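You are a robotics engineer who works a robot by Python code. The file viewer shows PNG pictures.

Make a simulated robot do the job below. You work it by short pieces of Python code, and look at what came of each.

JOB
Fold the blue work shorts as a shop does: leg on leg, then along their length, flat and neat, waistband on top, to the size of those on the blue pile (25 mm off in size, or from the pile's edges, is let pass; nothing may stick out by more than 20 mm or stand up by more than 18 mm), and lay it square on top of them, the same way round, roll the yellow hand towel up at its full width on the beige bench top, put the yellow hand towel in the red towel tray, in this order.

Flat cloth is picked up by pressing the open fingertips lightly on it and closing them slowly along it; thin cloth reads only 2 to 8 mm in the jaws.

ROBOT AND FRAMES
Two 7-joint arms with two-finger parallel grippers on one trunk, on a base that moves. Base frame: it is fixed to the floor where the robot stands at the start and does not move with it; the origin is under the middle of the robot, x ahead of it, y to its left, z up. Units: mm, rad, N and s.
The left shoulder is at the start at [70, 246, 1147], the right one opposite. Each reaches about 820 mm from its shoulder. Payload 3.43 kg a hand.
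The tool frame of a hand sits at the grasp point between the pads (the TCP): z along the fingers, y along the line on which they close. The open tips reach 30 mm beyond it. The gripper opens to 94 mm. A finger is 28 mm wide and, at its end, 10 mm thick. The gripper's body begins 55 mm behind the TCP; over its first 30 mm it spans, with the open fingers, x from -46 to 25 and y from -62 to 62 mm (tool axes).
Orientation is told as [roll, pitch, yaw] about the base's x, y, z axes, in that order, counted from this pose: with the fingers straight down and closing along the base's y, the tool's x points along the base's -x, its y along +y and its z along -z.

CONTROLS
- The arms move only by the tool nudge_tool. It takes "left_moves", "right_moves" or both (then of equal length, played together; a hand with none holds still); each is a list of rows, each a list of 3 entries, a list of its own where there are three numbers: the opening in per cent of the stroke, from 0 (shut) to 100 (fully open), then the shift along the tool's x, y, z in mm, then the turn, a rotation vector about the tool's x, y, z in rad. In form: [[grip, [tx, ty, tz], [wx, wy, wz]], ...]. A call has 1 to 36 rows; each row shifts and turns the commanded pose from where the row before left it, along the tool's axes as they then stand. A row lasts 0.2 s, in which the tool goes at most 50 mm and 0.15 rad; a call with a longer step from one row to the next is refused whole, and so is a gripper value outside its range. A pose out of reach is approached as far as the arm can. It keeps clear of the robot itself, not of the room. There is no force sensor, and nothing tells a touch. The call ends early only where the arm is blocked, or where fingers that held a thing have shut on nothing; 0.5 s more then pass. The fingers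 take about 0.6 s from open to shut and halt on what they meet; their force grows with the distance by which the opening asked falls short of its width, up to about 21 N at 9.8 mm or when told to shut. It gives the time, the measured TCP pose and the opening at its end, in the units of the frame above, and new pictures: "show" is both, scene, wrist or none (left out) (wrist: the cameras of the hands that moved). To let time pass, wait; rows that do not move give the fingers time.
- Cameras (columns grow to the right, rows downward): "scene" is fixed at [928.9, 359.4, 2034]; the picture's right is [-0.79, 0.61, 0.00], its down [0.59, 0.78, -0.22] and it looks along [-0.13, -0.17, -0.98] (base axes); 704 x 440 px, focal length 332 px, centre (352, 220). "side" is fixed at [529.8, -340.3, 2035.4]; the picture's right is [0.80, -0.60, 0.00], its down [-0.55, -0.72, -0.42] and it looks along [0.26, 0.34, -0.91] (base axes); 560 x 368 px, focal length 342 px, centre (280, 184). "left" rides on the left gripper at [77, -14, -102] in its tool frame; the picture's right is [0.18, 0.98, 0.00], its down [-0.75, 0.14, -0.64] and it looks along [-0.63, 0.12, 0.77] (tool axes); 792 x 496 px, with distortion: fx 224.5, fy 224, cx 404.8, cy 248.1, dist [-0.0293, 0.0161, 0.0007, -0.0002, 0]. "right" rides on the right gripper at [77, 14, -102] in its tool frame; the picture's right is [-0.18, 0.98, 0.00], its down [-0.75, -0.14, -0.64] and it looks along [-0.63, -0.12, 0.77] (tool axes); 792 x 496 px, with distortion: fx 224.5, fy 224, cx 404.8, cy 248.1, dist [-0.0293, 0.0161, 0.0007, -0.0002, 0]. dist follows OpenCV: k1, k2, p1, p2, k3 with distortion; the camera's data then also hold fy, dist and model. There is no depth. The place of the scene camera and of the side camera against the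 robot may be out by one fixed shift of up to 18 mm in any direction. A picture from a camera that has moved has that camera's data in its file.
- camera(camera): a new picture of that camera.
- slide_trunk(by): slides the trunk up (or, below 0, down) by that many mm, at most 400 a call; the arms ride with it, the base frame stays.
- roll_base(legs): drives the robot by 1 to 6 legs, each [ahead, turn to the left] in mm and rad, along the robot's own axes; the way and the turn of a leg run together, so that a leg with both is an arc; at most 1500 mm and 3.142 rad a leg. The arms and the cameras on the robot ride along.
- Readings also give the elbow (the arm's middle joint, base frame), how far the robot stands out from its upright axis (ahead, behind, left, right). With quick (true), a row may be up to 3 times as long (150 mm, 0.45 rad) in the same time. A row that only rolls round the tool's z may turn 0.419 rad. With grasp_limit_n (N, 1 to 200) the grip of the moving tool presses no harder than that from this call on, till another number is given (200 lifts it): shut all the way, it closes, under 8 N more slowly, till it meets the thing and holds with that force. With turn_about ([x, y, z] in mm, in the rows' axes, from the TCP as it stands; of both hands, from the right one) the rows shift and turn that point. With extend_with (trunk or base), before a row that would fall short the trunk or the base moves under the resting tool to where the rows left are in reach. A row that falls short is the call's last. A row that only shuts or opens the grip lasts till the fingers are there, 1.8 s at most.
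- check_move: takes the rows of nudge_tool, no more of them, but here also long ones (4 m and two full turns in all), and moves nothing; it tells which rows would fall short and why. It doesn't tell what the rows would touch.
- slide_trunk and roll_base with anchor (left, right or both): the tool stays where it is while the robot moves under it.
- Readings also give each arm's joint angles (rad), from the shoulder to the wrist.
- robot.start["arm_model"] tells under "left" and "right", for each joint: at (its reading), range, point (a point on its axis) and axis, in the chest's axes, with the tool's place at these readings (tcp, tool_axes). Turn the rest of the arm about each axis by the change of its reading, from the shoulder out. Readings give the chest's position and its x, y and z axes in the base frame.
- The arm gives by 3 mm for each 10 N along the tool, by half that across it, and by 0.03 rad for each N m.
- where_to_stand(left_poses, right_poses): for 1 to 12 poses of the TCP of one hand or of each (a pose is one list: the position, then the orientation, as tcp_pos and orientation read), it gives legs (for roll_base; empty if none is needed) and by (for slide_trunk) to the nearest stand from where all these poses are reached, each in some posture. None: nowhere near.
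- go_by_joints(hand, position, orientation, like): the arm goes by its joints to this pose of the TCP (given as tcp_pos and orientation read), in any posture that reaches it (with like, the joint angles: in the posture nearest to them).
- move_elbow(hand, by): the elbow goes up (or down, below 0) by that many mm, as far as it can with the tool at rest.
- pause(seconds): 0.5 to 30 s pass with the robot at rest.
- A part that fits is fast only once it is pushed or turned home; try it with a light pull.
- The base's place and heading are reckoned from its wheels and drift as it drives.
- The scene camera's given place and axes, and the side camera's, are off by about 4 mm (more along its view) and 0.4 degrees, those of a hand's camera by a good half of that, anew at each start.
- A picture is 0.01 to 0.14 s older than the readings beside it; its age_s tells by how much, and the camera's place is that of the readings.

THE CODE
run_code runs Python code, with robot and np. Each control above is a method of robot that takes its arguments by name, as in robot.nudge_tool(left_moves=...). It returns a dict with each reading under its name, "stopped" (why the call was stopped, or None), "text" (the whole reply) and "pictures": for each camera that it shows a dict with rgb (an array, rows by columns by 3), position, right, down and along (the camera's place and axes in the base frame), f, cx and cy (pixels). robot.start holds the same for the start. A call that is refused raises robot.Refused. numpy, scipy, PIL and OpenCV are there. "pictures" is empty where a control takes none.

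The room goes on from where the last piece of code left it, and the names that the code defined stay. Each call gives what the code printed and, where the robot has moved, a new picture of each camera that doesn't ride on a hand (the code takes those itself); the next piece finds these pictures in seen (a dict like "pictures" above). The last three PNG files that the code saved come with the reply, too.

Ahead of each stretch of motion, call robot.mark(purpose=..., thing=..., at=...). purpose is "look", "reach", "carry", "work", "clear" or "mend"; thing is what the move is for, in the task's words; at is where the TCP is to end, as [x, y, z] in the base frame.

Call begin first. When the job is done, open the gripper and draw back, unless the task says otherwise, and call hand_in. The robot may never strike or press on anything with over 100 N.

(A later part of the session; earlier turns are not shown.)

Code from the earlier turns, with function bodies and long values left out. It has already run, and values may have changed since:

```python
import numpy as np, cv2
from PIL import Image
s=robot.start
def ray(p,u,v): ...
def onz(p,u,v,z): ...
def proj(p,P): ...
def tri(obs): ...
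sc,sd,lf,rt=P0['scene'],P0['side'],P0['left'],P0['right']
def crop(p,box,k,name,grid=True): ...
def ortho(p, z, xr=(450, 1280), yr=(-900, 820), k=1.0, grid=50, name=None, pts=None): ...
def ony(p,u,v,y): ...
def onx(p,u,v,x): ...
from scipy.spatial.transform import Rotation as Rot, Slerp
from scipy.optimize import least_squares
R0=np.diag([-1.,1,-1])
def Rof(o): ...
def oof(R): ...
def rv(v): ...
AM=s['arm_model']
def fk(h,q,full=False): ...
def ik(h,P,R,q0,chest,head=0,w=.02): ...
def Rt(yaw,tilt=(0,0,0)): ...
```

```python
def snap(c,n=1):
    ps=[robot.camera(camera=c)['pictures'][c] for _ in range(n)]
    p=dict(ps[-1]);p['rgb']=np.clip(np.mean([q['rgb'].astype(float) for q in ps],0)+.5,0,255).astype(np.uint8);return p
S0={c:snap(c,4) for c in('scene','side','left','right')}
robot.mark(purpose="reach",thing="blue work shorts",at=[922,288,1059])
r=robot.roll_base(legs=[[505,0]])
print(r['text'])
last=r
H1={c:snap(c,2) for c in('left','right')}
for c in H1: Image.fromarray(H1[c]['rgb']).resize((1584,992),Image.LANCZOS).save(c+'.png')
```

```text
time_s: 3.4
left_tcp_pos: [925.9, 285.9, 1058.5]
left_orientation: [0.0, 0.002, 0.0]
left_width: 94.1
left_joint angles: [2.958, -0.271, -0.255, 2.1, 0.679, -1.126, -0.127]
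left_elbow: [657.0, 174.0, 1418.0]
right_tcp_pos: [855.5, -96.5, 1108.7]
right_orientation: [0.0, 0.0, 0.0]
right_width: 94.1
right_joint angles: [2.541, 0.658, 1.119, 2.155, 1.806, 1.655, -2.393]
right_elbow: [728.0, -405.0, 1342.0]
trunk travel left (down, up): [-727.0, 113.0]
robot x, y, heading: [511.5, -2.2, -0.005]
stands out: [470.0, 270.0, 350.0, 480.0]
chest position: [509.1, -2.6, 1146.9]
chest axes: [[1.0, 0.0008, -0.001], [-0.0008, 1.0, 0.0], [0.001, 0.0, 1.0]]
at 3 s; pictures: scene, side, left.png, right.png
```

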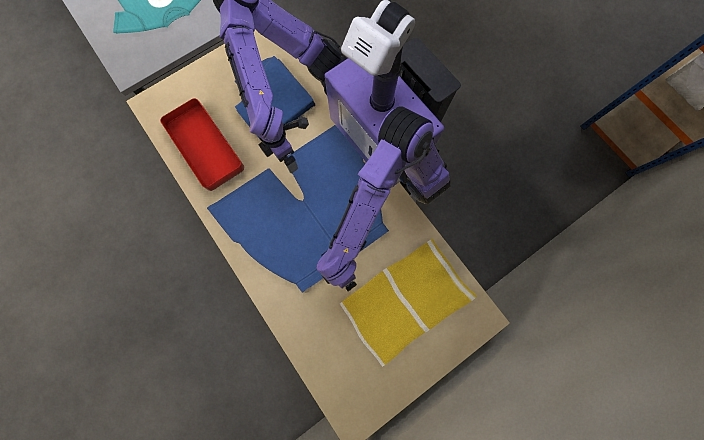

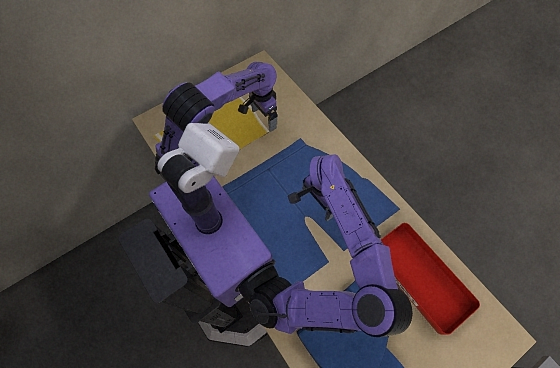

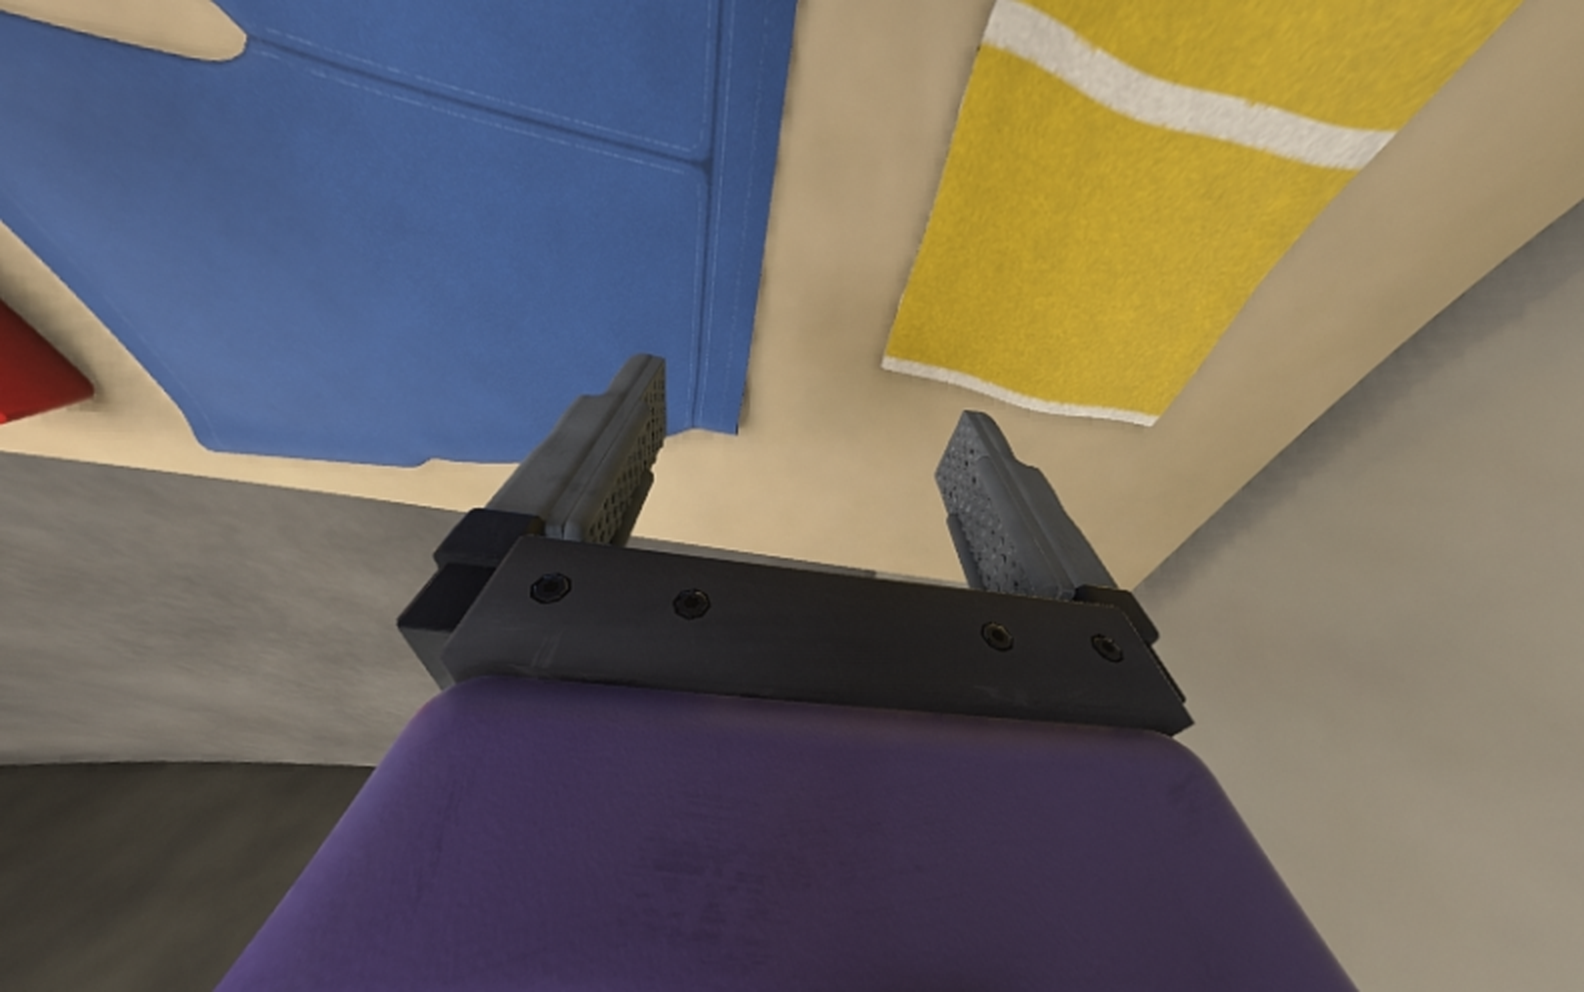

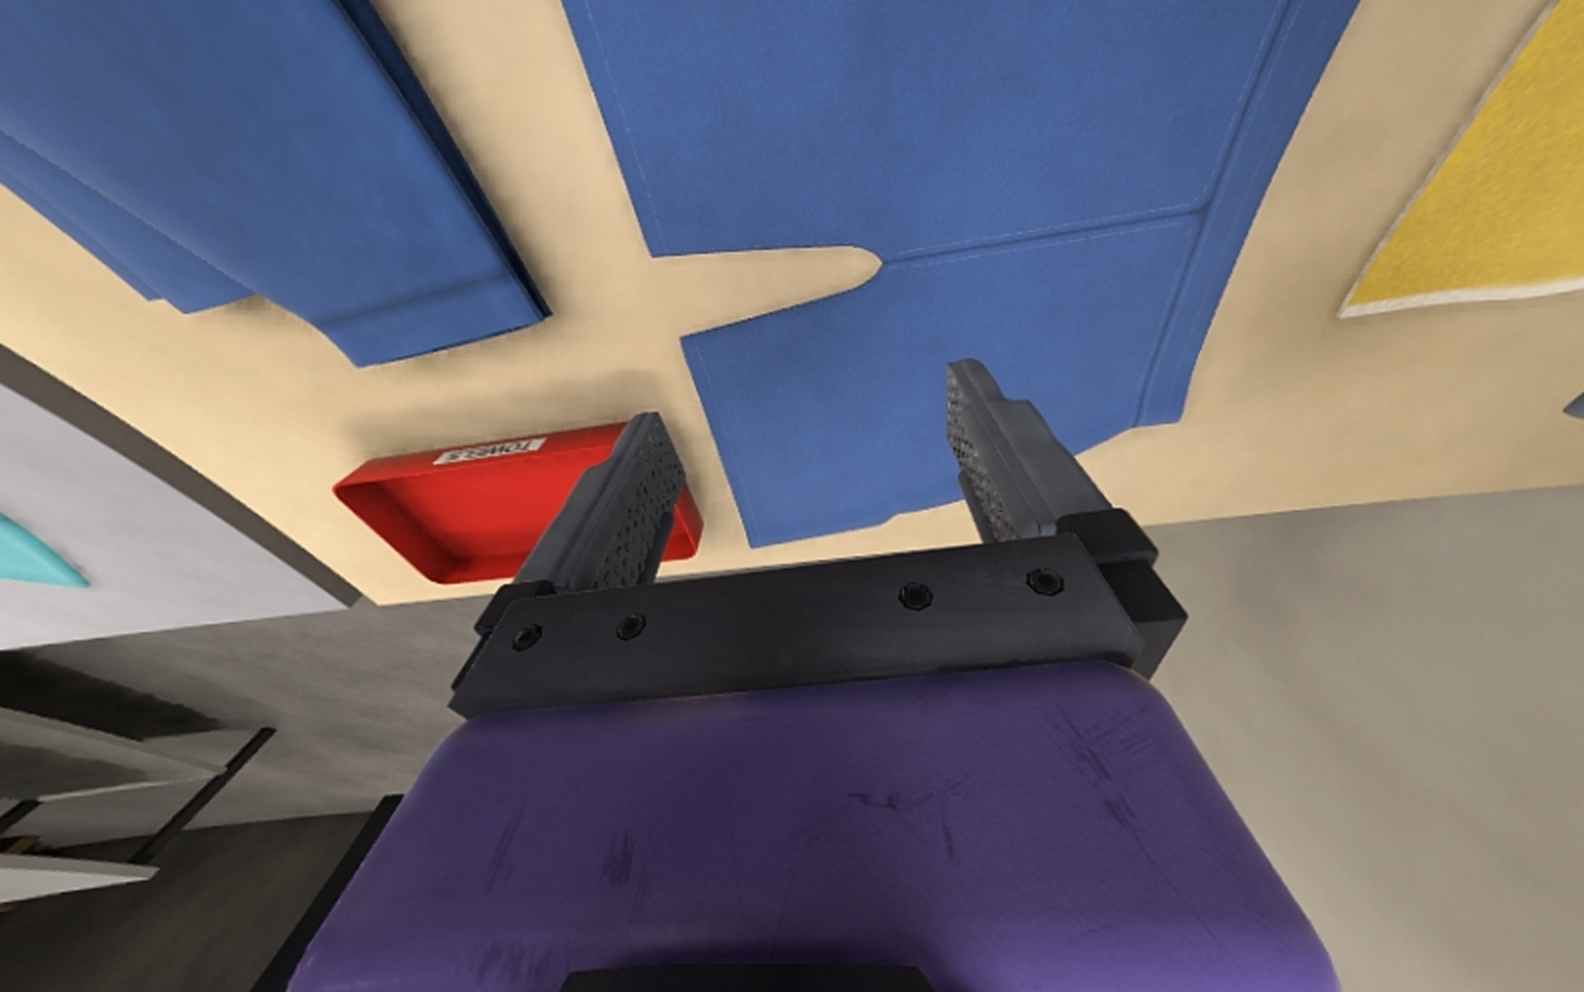

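```python
L1,R1=H1['left'],H1['right']
def h2(u,v): return (u+.5)/2-.5,(v+.5)/2-.5
for n,a,b in (('waist far',(738,434),(1181,422)),('band far',(693,428),(1135,427)),('seam/band',(711,165),(1204,208)),('crotch',(247,38),(883,263)),('towel far',(881,369),(1338,317)),('hem far',(211,450),(751,548))):
    print(n,tri([(L1,*h2(*a)),(R1,*h2(*b))]))
a=ortho(L1,799,xr=(650,1260),yr=(-450,650),k=1.4,name='a.png');b=ortho(R1,799,xr=(650,1260),yr=(-700,400),k=1.4,name='b.png')
```

```text
waist far (array([1076.05,  248.78,  811.17]), [1.5, 1.5])
band far (array([1078.97,  207.55,  806.08]), [0.3, 0.3])
seam/band (array([881.21, 212.52, 797.74]), [2.2, 2.2])
crotch (array([875.2 , -39.1 , 801.37]), [0.9, 0.9])
towel far (array([997.32, 363.04, 795.4 ]), [0.8, 0.8])
hem far (array([1183.57, -236.71,  806.01]), [1.6, 1.6])
at 3 s; pictures: a.png, b.png
```

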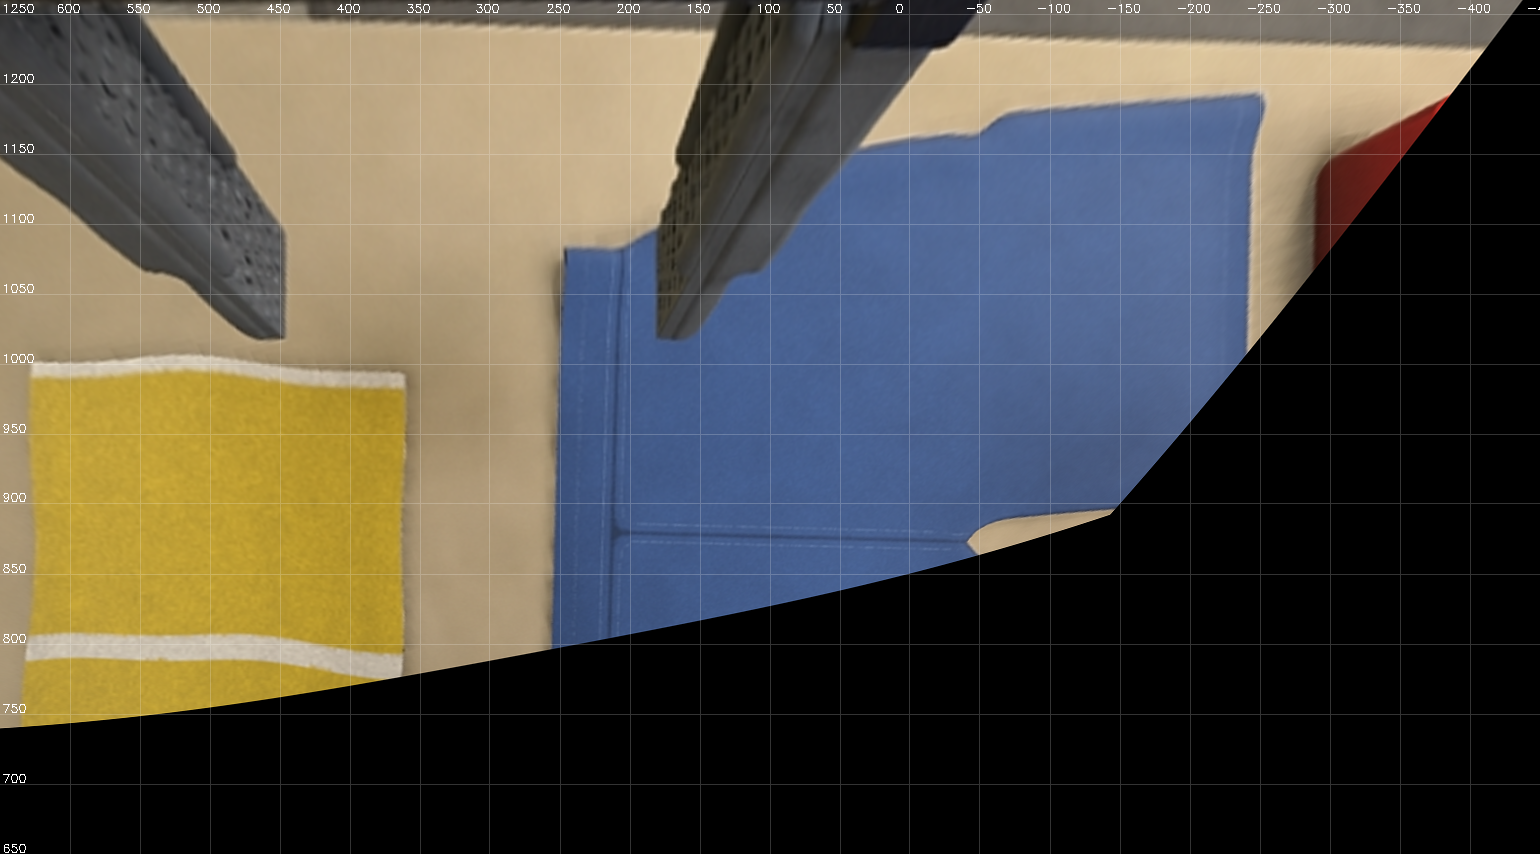

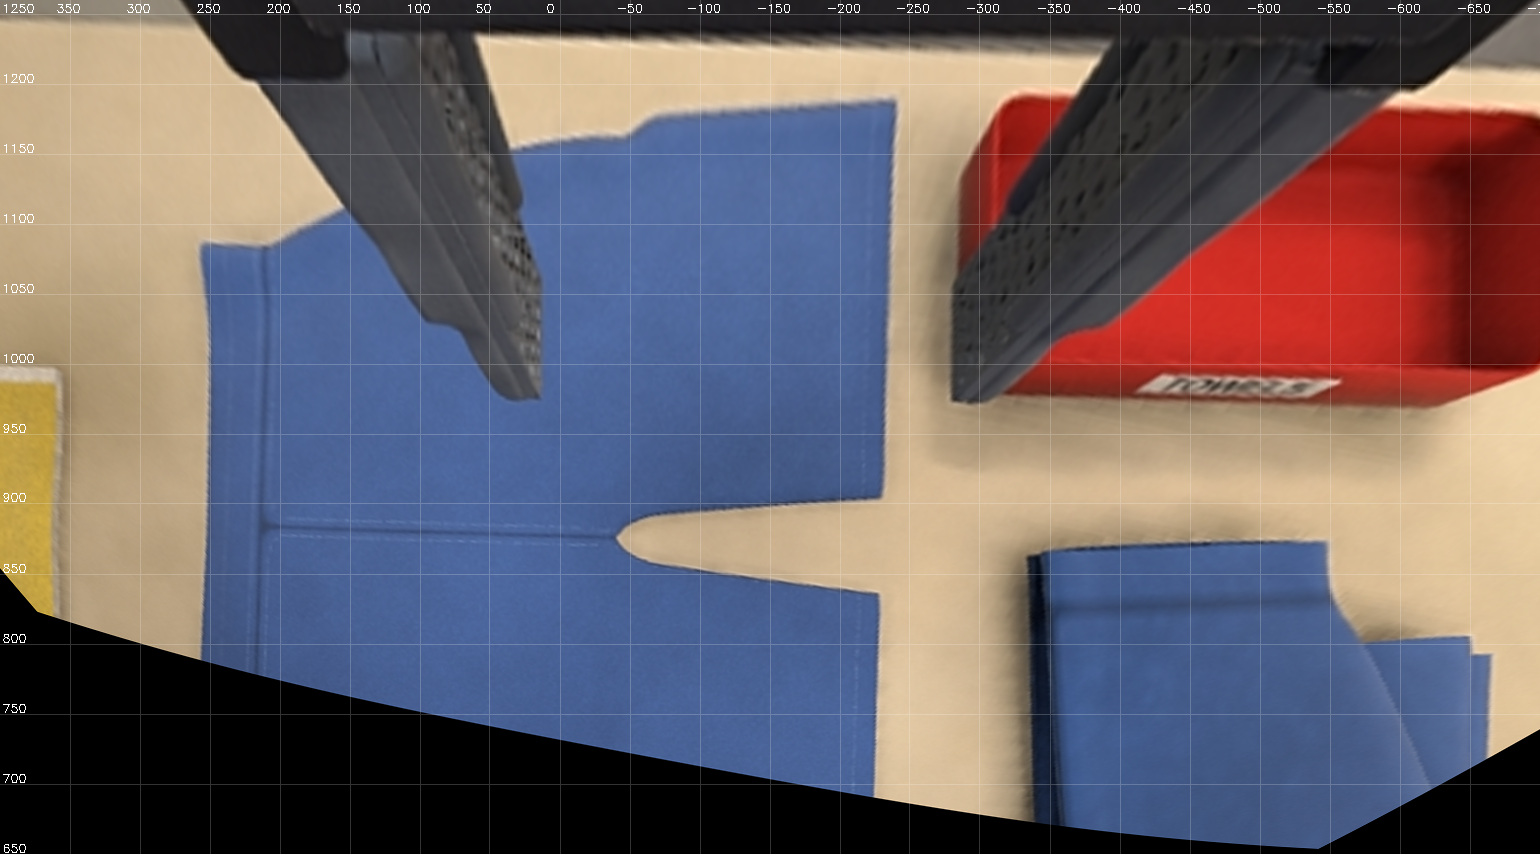

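```python
cmd={};grip={'left':100.,'right':100.}
def sync(r=None,hands=('left','right')):
    r=r or last
    for h in hands: cmd[h]=(np.array(r[h+'_tcp_pos'],float),Rof(r[h+'_orientation']))
def rows_of(h,poses):
    p,R=cmd[h];rows=[]
    for P,Q,g in poses:
        P=np.array(P,float)
        rows.append([float(np.clip(g,0,100)),[float(x) for x in R.T@(P-p)],[float(x) for x in Rot.from_matrix(R.T@Q).as_rotvec()]]);p,R=P,Q
    return rows
def ease(n,k=.6):
    t=np.arange(1,n+1)/n;return (1-k)*t+k*(.5-.5*np.cos(np.pi*t))
def line(a,b,n,k=.6,via=None):
    # a,b: (pos,R,grip); via: bezier control points
    w=Rot.from_matrix(a[1].T@b[1]).as_rotvec();out=[]
    C=[np.array(a[0],float)]+[np.array(v,float) for v in (via or [])]+[np.array(b[0],float)]
    for t in ease(n,k):
        c=C
        while len(c)>1:c=[c[i]*(1-t)+c[i+1]*t for i in range(len(c)-1)]
        out.append((c[0],a[1]@rv(w*t),a[2]*(1-t)+b[2]*t))
    return out
def now(h): return (cmd[h][0].copy(),cmd[h][1].copy(),grip[h])
def brief(r):
    print('t',r.get('time_s'),'stopped',r['stopped'],'base',r.get('robot x, y, heading'))
    for h in('left','right'):
        if h+'_tcp_pos' in r:
            print(' ',h,r[h+'_tcp_pos'],r[h+'_orientation'],'w',r[h+'_width'],'q',r[h+'_joint angles'],'meas-cmd',np.array(r[h+'_tcp_pos'])-cmd[h][0])
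def go(left=None,right=None,check=False,**kw):
    global last
    a={}
    for h,ps in(('left',left),('right',right)):
        if ps: a[h+'_moves']=rows_of(h,ps)
    if check:
        for k,v in a.items(): print(k,len(v),'max step',round(max(np.linalg.norm(x[1]) for x in v),1),round(max(np.linalg.norm(x[2]) for x in v),3))
        r=robot.check_move(**a);print(r['text']);return r
    r=robot.nudge_tool(**a,**kw);last=r
    for h,ps in(('left',left),('right',right)):
        if ps: cmd[h]=(np.array(ps[-1][0],float),ps[-1][1]);grip[h]=ps[-1][2]
    brief(r)
    if r['stopped']: print(r['text'])
    return r
def wrist(cs=('left','right'),k=2,box=(0,0,792,400)):
    out={}
    for c in cs:
        out[c]=snap(c,2);crop(out[c],box,k,c+'.png')
    return out
sync()
YS=-np.pi/2-.027
pl=line(now('left'),([1057,227,862],Rt(YS),56),14,via=[[1040,235,980]])
pr=line(now('right'),([1163,-216,862],Rt(YS),56),14,via=[[1130,-205,1020]])
_=go(pl,pr,check=True)
```

```text
left_moves 14 max step 23.5 0.152
right_moves 14 max step 42.6 0.152
every row is in reach
at 3 s; pictures: scene, side
```

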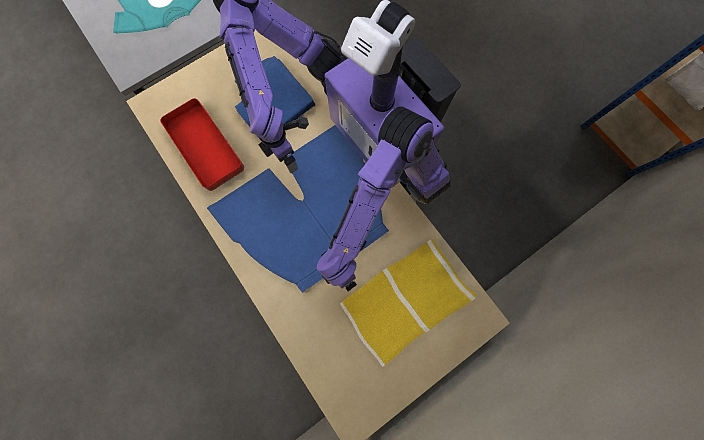

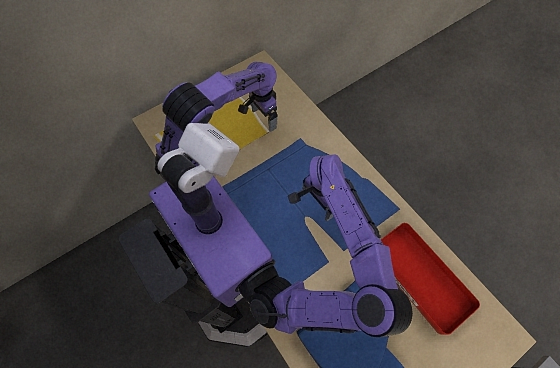

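```python
pl=line(now('left'),([1057,227,862],Rt(YS),56),15,via=[[1040,235,980]])
pr=line(now('right'),([1163,-216,862],Rt(YS),56),15,via=[[1130,-205,1020]])
robot.mark(purpose="reach",thing="blue work shorts",at=[1163,-216,827])
r=go(pl,pr)
H2=wrist()
```

```text
t 6.9 stopped None base [511.5, -2.2, -0.005]
  left [1057.1, 227.7, 862.4] [-0.002, -0.002, -1.597] w 54.0 q [2.213, 0.019, 0.063, 1.548, 0.108, -0.78, -1.299] meas-cmd [0.1 0.7 0.4]
  right [1162.4, -216.1, 862.2] [0.0, 0.0, -1.597] w 54.2 q [1.705, 0.302, 0.862, 0.857, 1.744, 1.395, -1.548] meas-cmd [-0.6 -0.1  0.2]
at 7 s; pictures: scene, side, left.png, right.png
```

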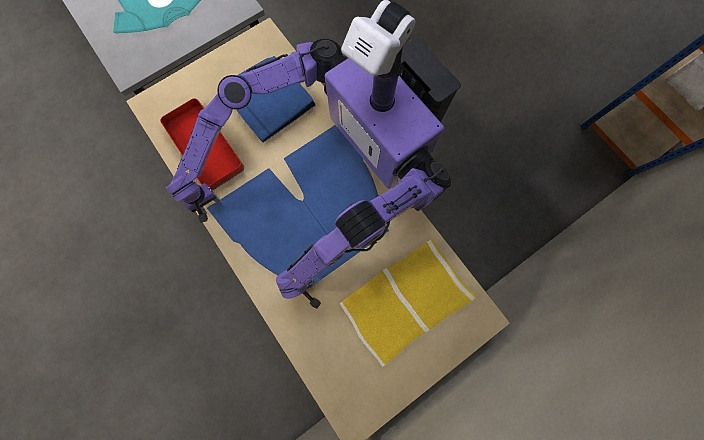

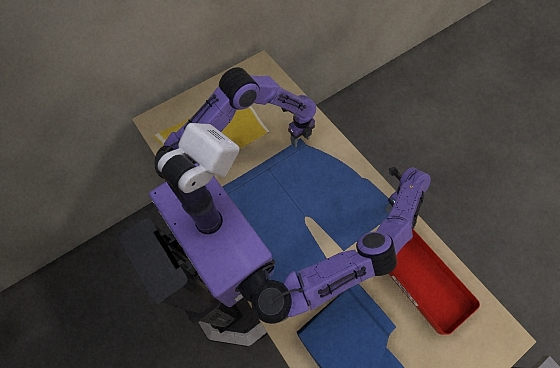

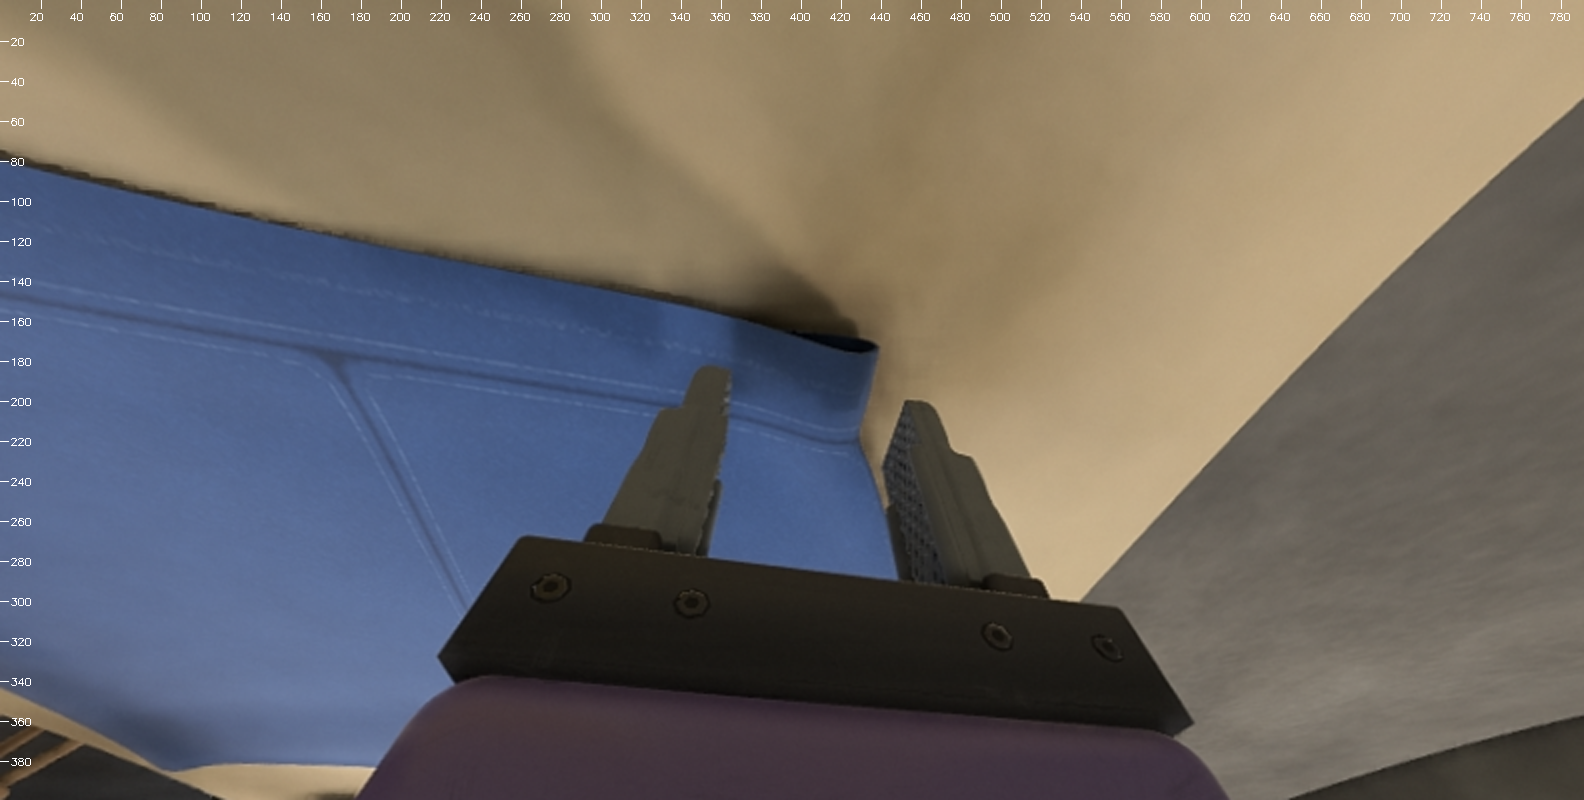

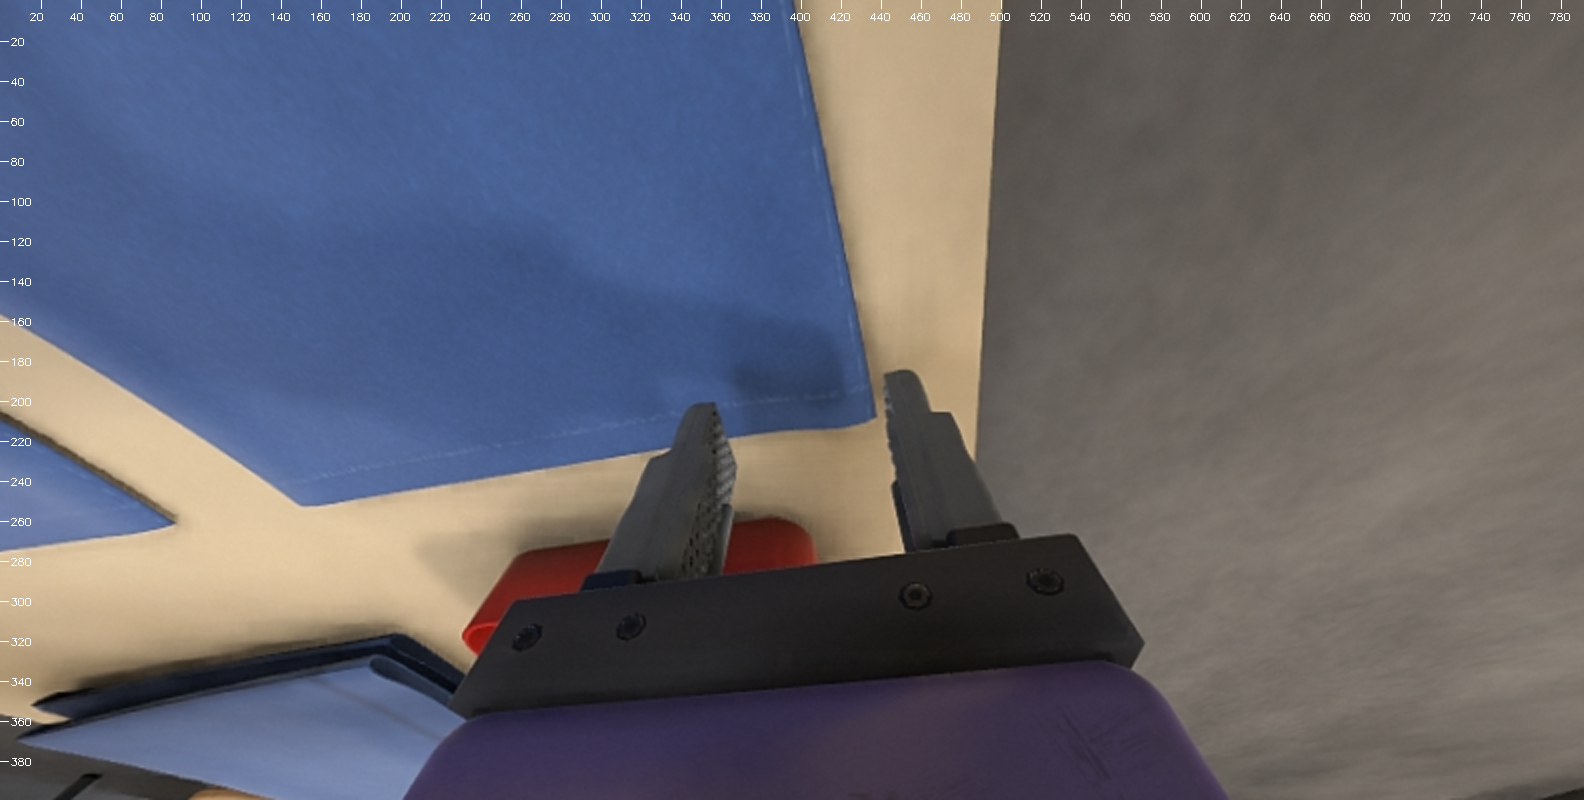

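```python
L2,R2=H2['left'],H2['right']
print('waist',tri([(L1,*h2(738,434)),(R1,*h2(1181,422)),(L2,*h2(878,347))]))
print('band',tri([(L1,*h2(693,428)),(R1,*h2(1135,427)),(L2,*h2(860,438))]))
print('seam',tri([(L1,*h2(711,165)),(R1,*h2(1204,208)),(L2,*h2(329,356))]))
print('hem',tri([(L1,*h2(211,450)),(R1,*h2(751,548)),(R2,*h2(876,417))]),tri([(R1,*h2(751,548)),(R2,*h2(876,417))]))
print('inner far',tri([(R1,*h2(681,338)),(R2,*h2(303,506))]))
print('inner near',tri([(R1,*h2(652,257)),(R2,*h2(176,523))]))
print('pile corner top',tri([(R1,*h2(535,322)),(R2,*h2(378,660))]),'bottom',tri([(R1,*h2(552,316)),(R2,*h2(398,634))]))
_=ortho(L2,800,xr=(960,1120),yr=(130,290),k=4,grid=20,name='a.png');_=ortho(R2,800,xr=(1060,1220),yr=(-290,-130),k=4,grid=20,name='b.png')
a=np.array(Image.open('a.png'));b=np.array(Image.open('b.png'));Image.fromarray(np.hstack([a,b])).save('a.png');import os;os.remove('b.png')
crop(R2,(0,230,300,400),5,'c.png')
```

```text
waist (array([1077.22,  249.52,  809.7 ]), [1.8, 1.5, 0.6])
band (array([1080.52,  208.2 ,  804.24]), [1.2, 0.6, 0.8])
seam (array([879.57, 211.95, 802.97]), [2.1, 4.0, 2.5])
hem (array([1184.81, -236.69,  804.72]), [2.1, 1.6, 1.7]) (array([1185.75, -237.52,  801.23]), [0.5, 0.5])
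inner far (array([ 905.44, -227.73,  799.65]), [0.2, 0.2])
inner near (array([ 836.18, -225.65,  799.55]), [0.9, 0.9])
pile corner top (array([ 861.11, -336.47,  818.48]), [3.0, 3.0]) bottom (array([ 863.68, -332.4 ,  800.83]), [1.0, 1.0])
at 7 s; pictures: a.png, c.png
```

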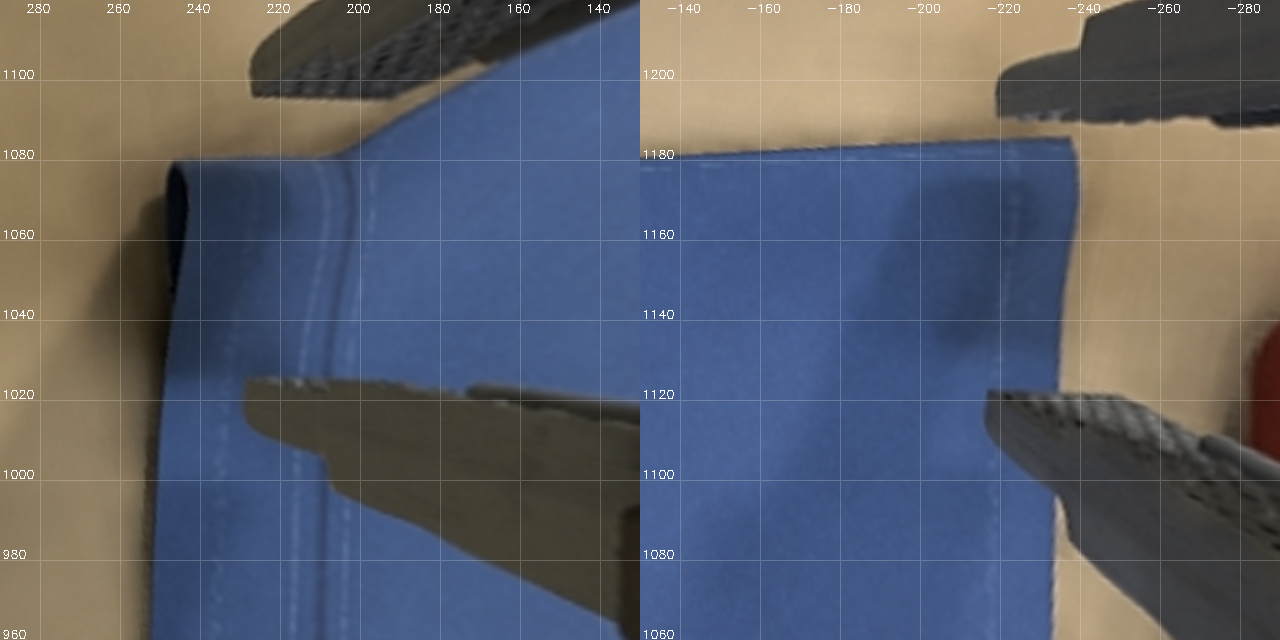

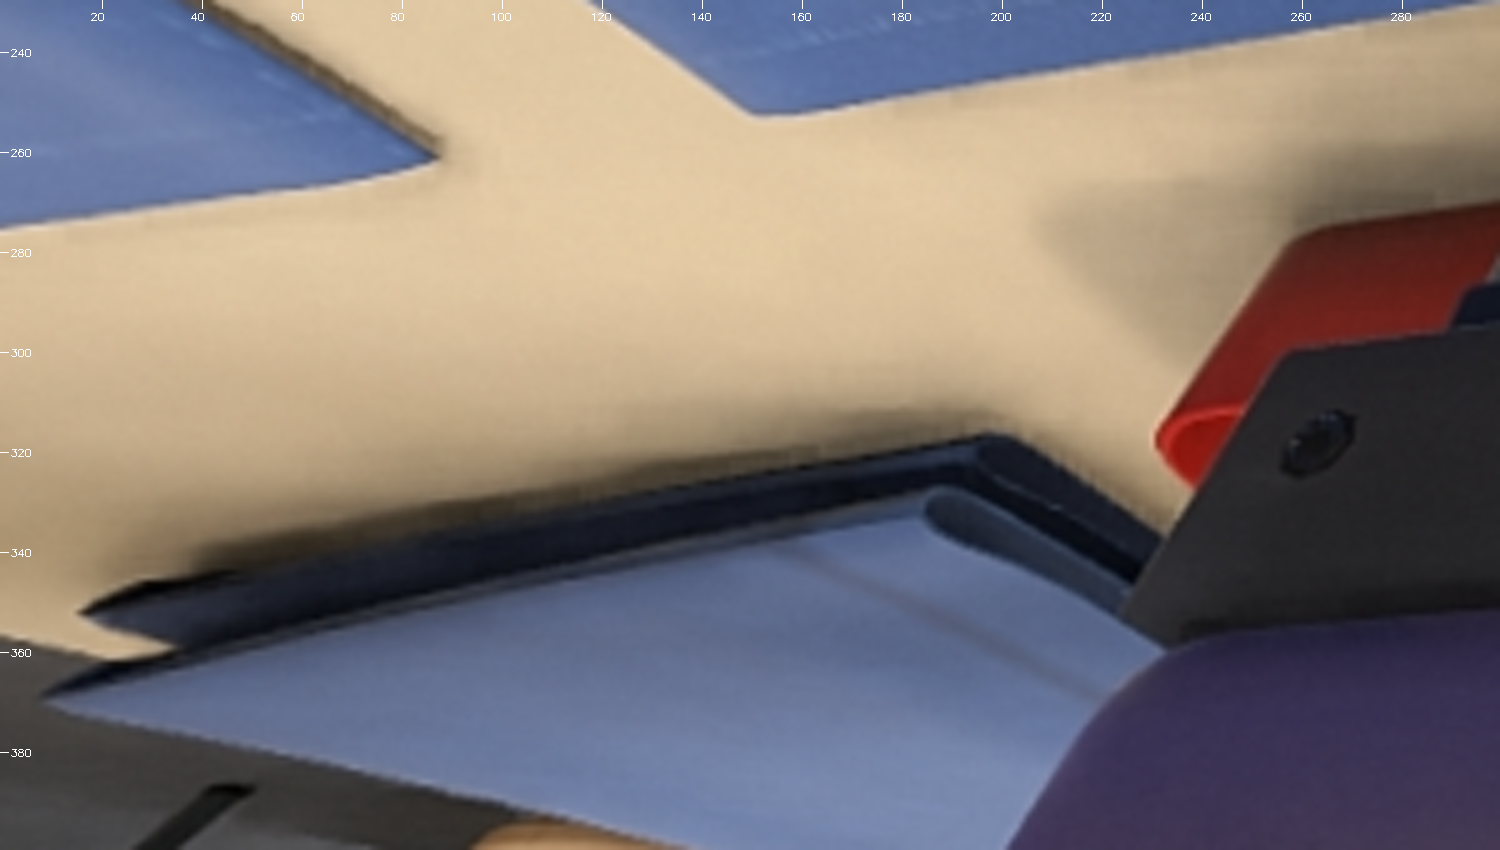

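```python
pl=line(now('left'),([1057,228,826],Rt(YS),56),4,k=1)
pr=line(now('right'),([1163,-217,826],Rt(YS),56),4,k=1)
r=go(pl,pr)
def wrist2(box=(280,120,560,330),k=3,name='w.png',cs=('left','right')):
    out={};ims=[]
    for c in cs:
        out[c]=snap(c,2);crop(out[c],box,k,'/tmp/t.png');ims.append(np.array(Image.open('/tmp/t.png')))
    Image.fromarray(np.hstack(ims)).save(name);return out
H3=wrist2()
```

```text
t 8.3 stopped None base [511.6, -2.2, -0.005]
  left [1056.7, 227.9, 832.5] [-0.005, -0.004, -1.593] w 53.8 q [2.126, 0.019, 0.061, 1.499, 0.093, -0.74, -1.307] meas-cmd [-0.3 -0.1  6.5]
  right [1161.3, -216.5, 832.2] [-0.004, 0.002, -1.6] w 52.6 q [1.623, 0.272, 0.873, 0.777, 1.749, 1.367, -1.564] meas-cmd [-1.7  0.5  6.2]
at 8 s; pictures: scene, side, t.png, w.png
```

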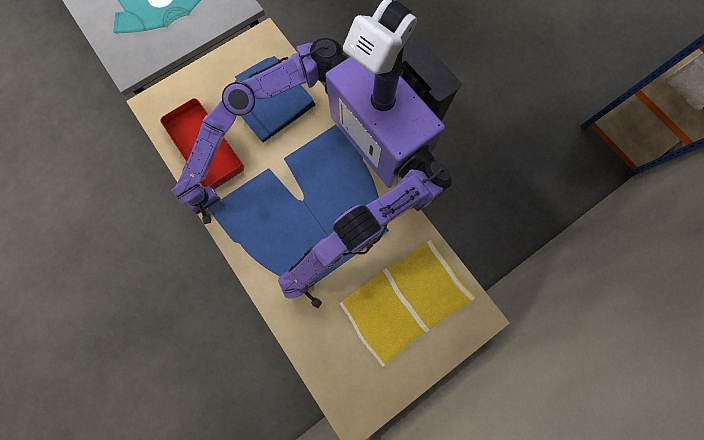

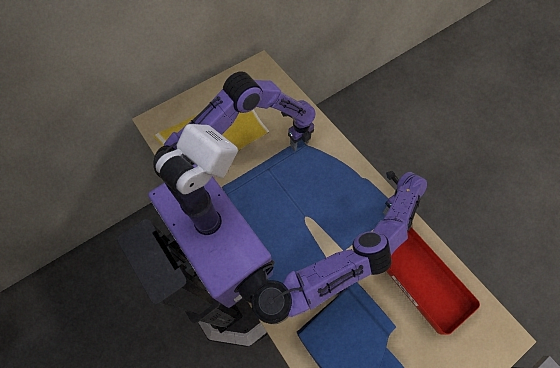

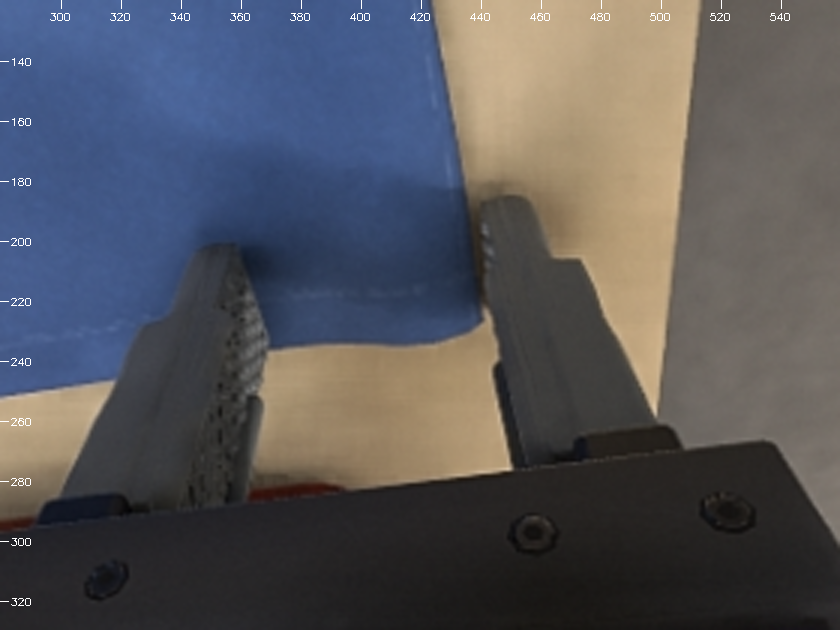

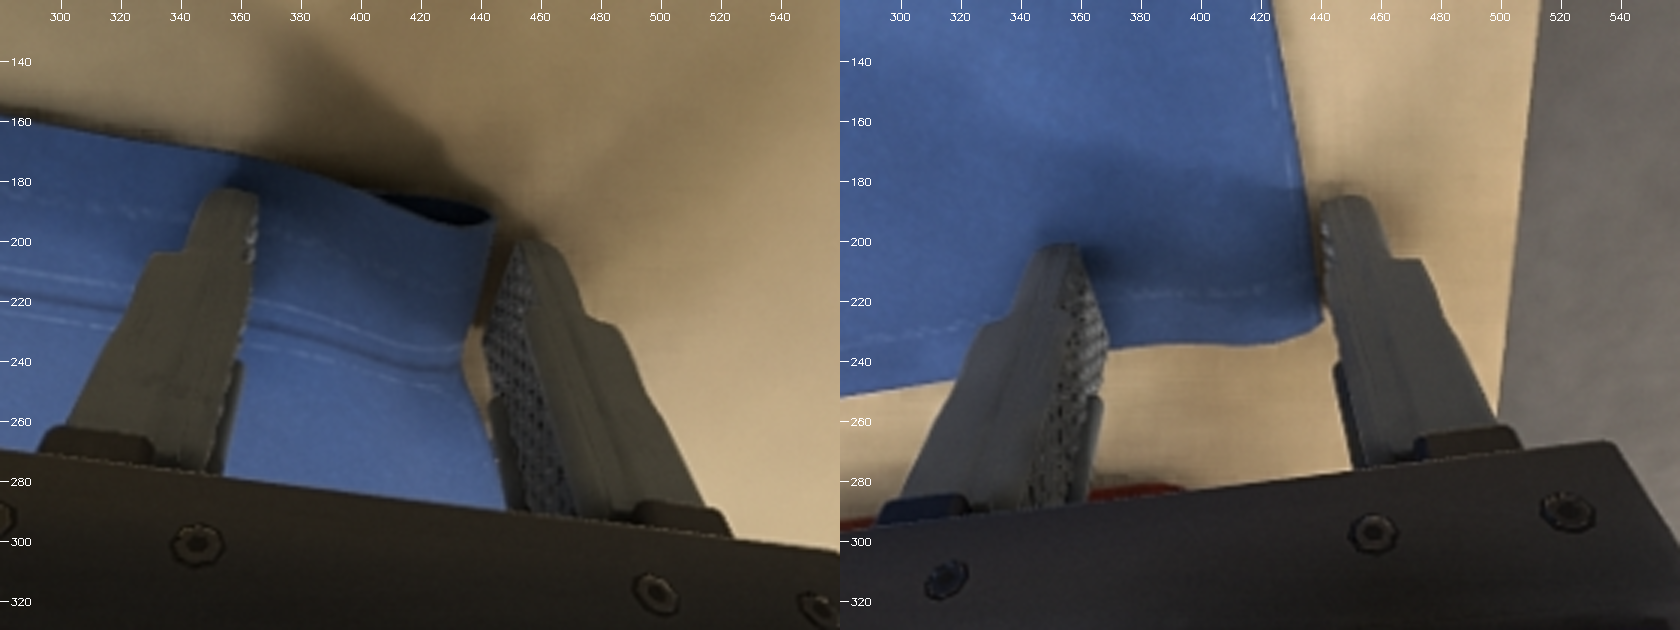

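```python
UX=np.array([np.cos(-.027),np.sin(-.027),0]);UY=np.array([-UX[1],UX[0],0]);UZ=np.array([0,0,1.])
robot.mark(purpose="work",thing="blue work shorts",at=[1137,-216,831])
Rg=Rt(YS,(0,.03,0))
def closing(p,R,g0,gs,d,dz=0):
    # keep the finger on side d (unit vector from TCP) in place
    return [(np.array(p)+d*(g0-g)*.94/2+UZ*dz*(g0-g)/g0,R,g) for g in gs]
pL=np.array([1058,228,829.6]);pR=np.array([1164,-217,829.4])
gs=[56,50,44,38,32]
r=go(closing(pL,Rg,56,gs,-UX,.8),closing(pR,Rg,56,gs,-UX,.8))
def wrist2(box=(280,120,560,330),k=3,name='w.png',cs=('left','right')):
    out={};ims=[]
    for c in cs:
        out[c]=snap(c,2);crop(out[c],box,k,'/tmp/t.bmp');ims.append(np.array(Image.open('/tmp/t.bmp')))
    Image.fromarray(np.hstack(ims)).save(name);return out
H3=wrist2()
```

```text
t 9.9 stopped None base [511.6, -2.2, -0.005]
  left [1047.6, 228.2, 832.5] [-0.03, -0.002, -1.595] w 30.0 q [2.142, 0.019, 0.061, 1.531, 0.093, -0.749, -1.3] meas-cmd [ 0.88 -0.1   2.56]
  right [1152.1, -215.9, 832.1] [-0.03, 0.003, -1.601] w 30.5 q [1.644, 0.298, 0.867, 0.84, 1.745, 1.375, -1.545] meas-cmd [-0.62  0.8   2.36]
at 10 s; pictures: scene, side, w.png
```

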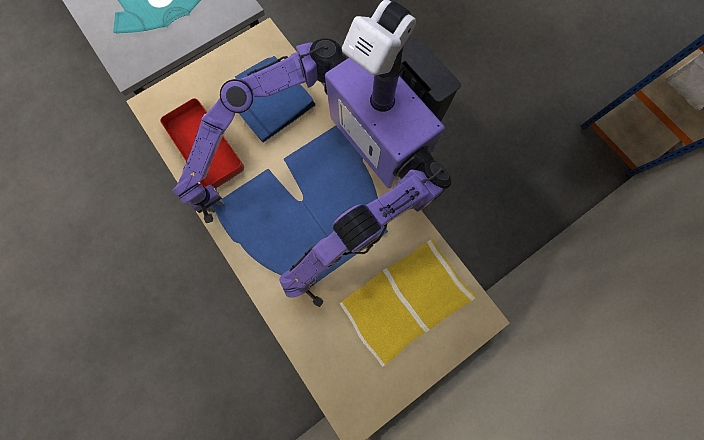

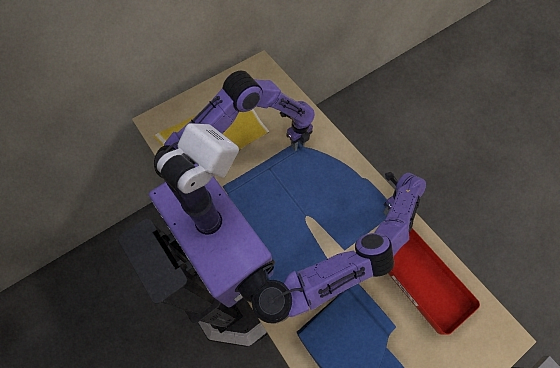

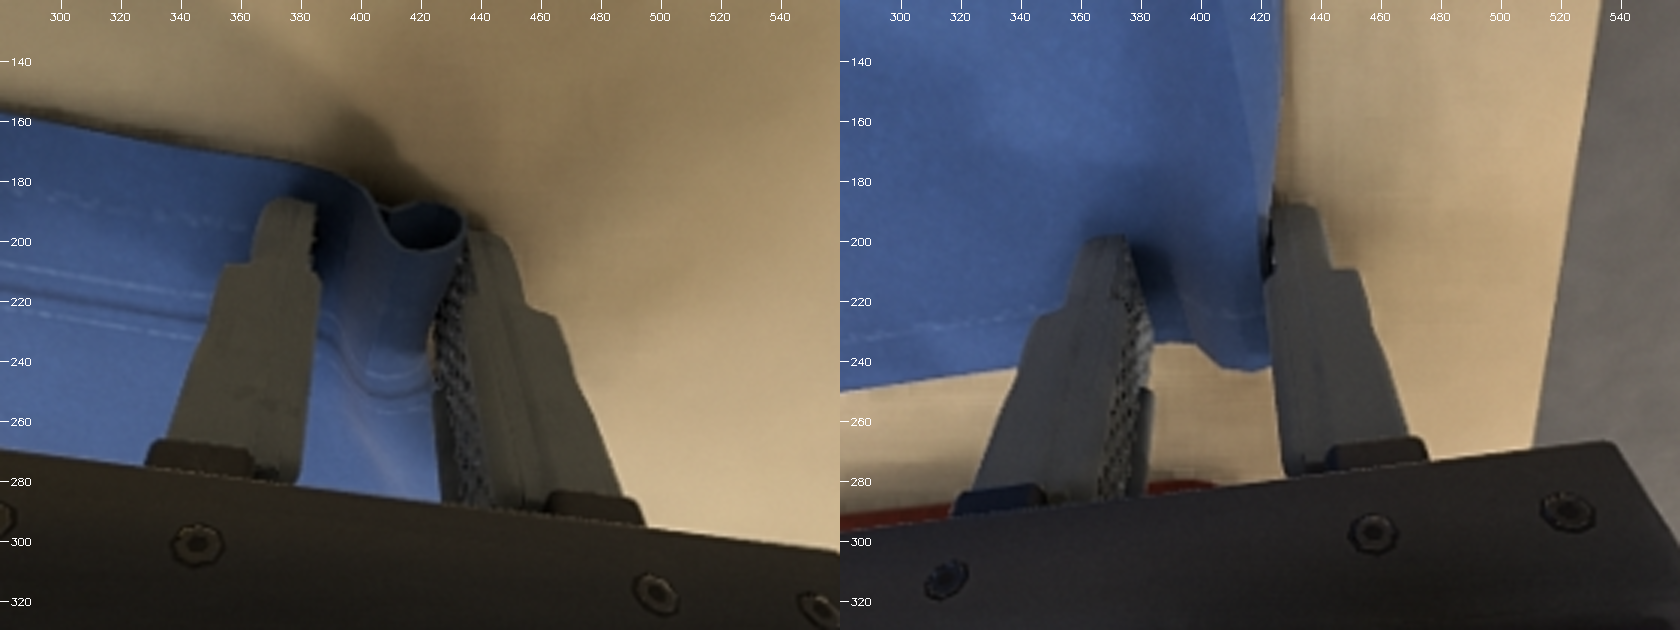

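```python
def closing2(h,gs,d,gmin=6,dz=0):
    p,R,g0=now(h)
    return [(p+d*(g0-max(g,gmin))*.94/2+UZ*dz*(g0-g)/g0,R,g) for g in gs]
gs=[26,20,14,7,0,0]
r=go(closing2('left',gs,-UX,dz=1),closing2('right',gs,-UX,dz=1))
H3=wrist2()
```

```text
t 16.4 stopped None base [511.5, -2.2, -0.005]
  left [1035.7, 228.4, 833.5] [-0.024, -0.005, -1.593] w 8.2 q [2.169, 0.023, 0.059, 1.593, 0.08, -0.702, -1.312] meas-cmd [ 1.19 -0.23  2.56]
  right [1139.8, -215.8, 832.7] [-0.026, 0.002, -1.597] w 10.8 q [1.693, 0.333, 0.824, 0.956, 1.772, 1.316, -1.478] meas-cmd [-0.71  0.57  1.96]
at 16 s; pictures: scene, side, w.png
```

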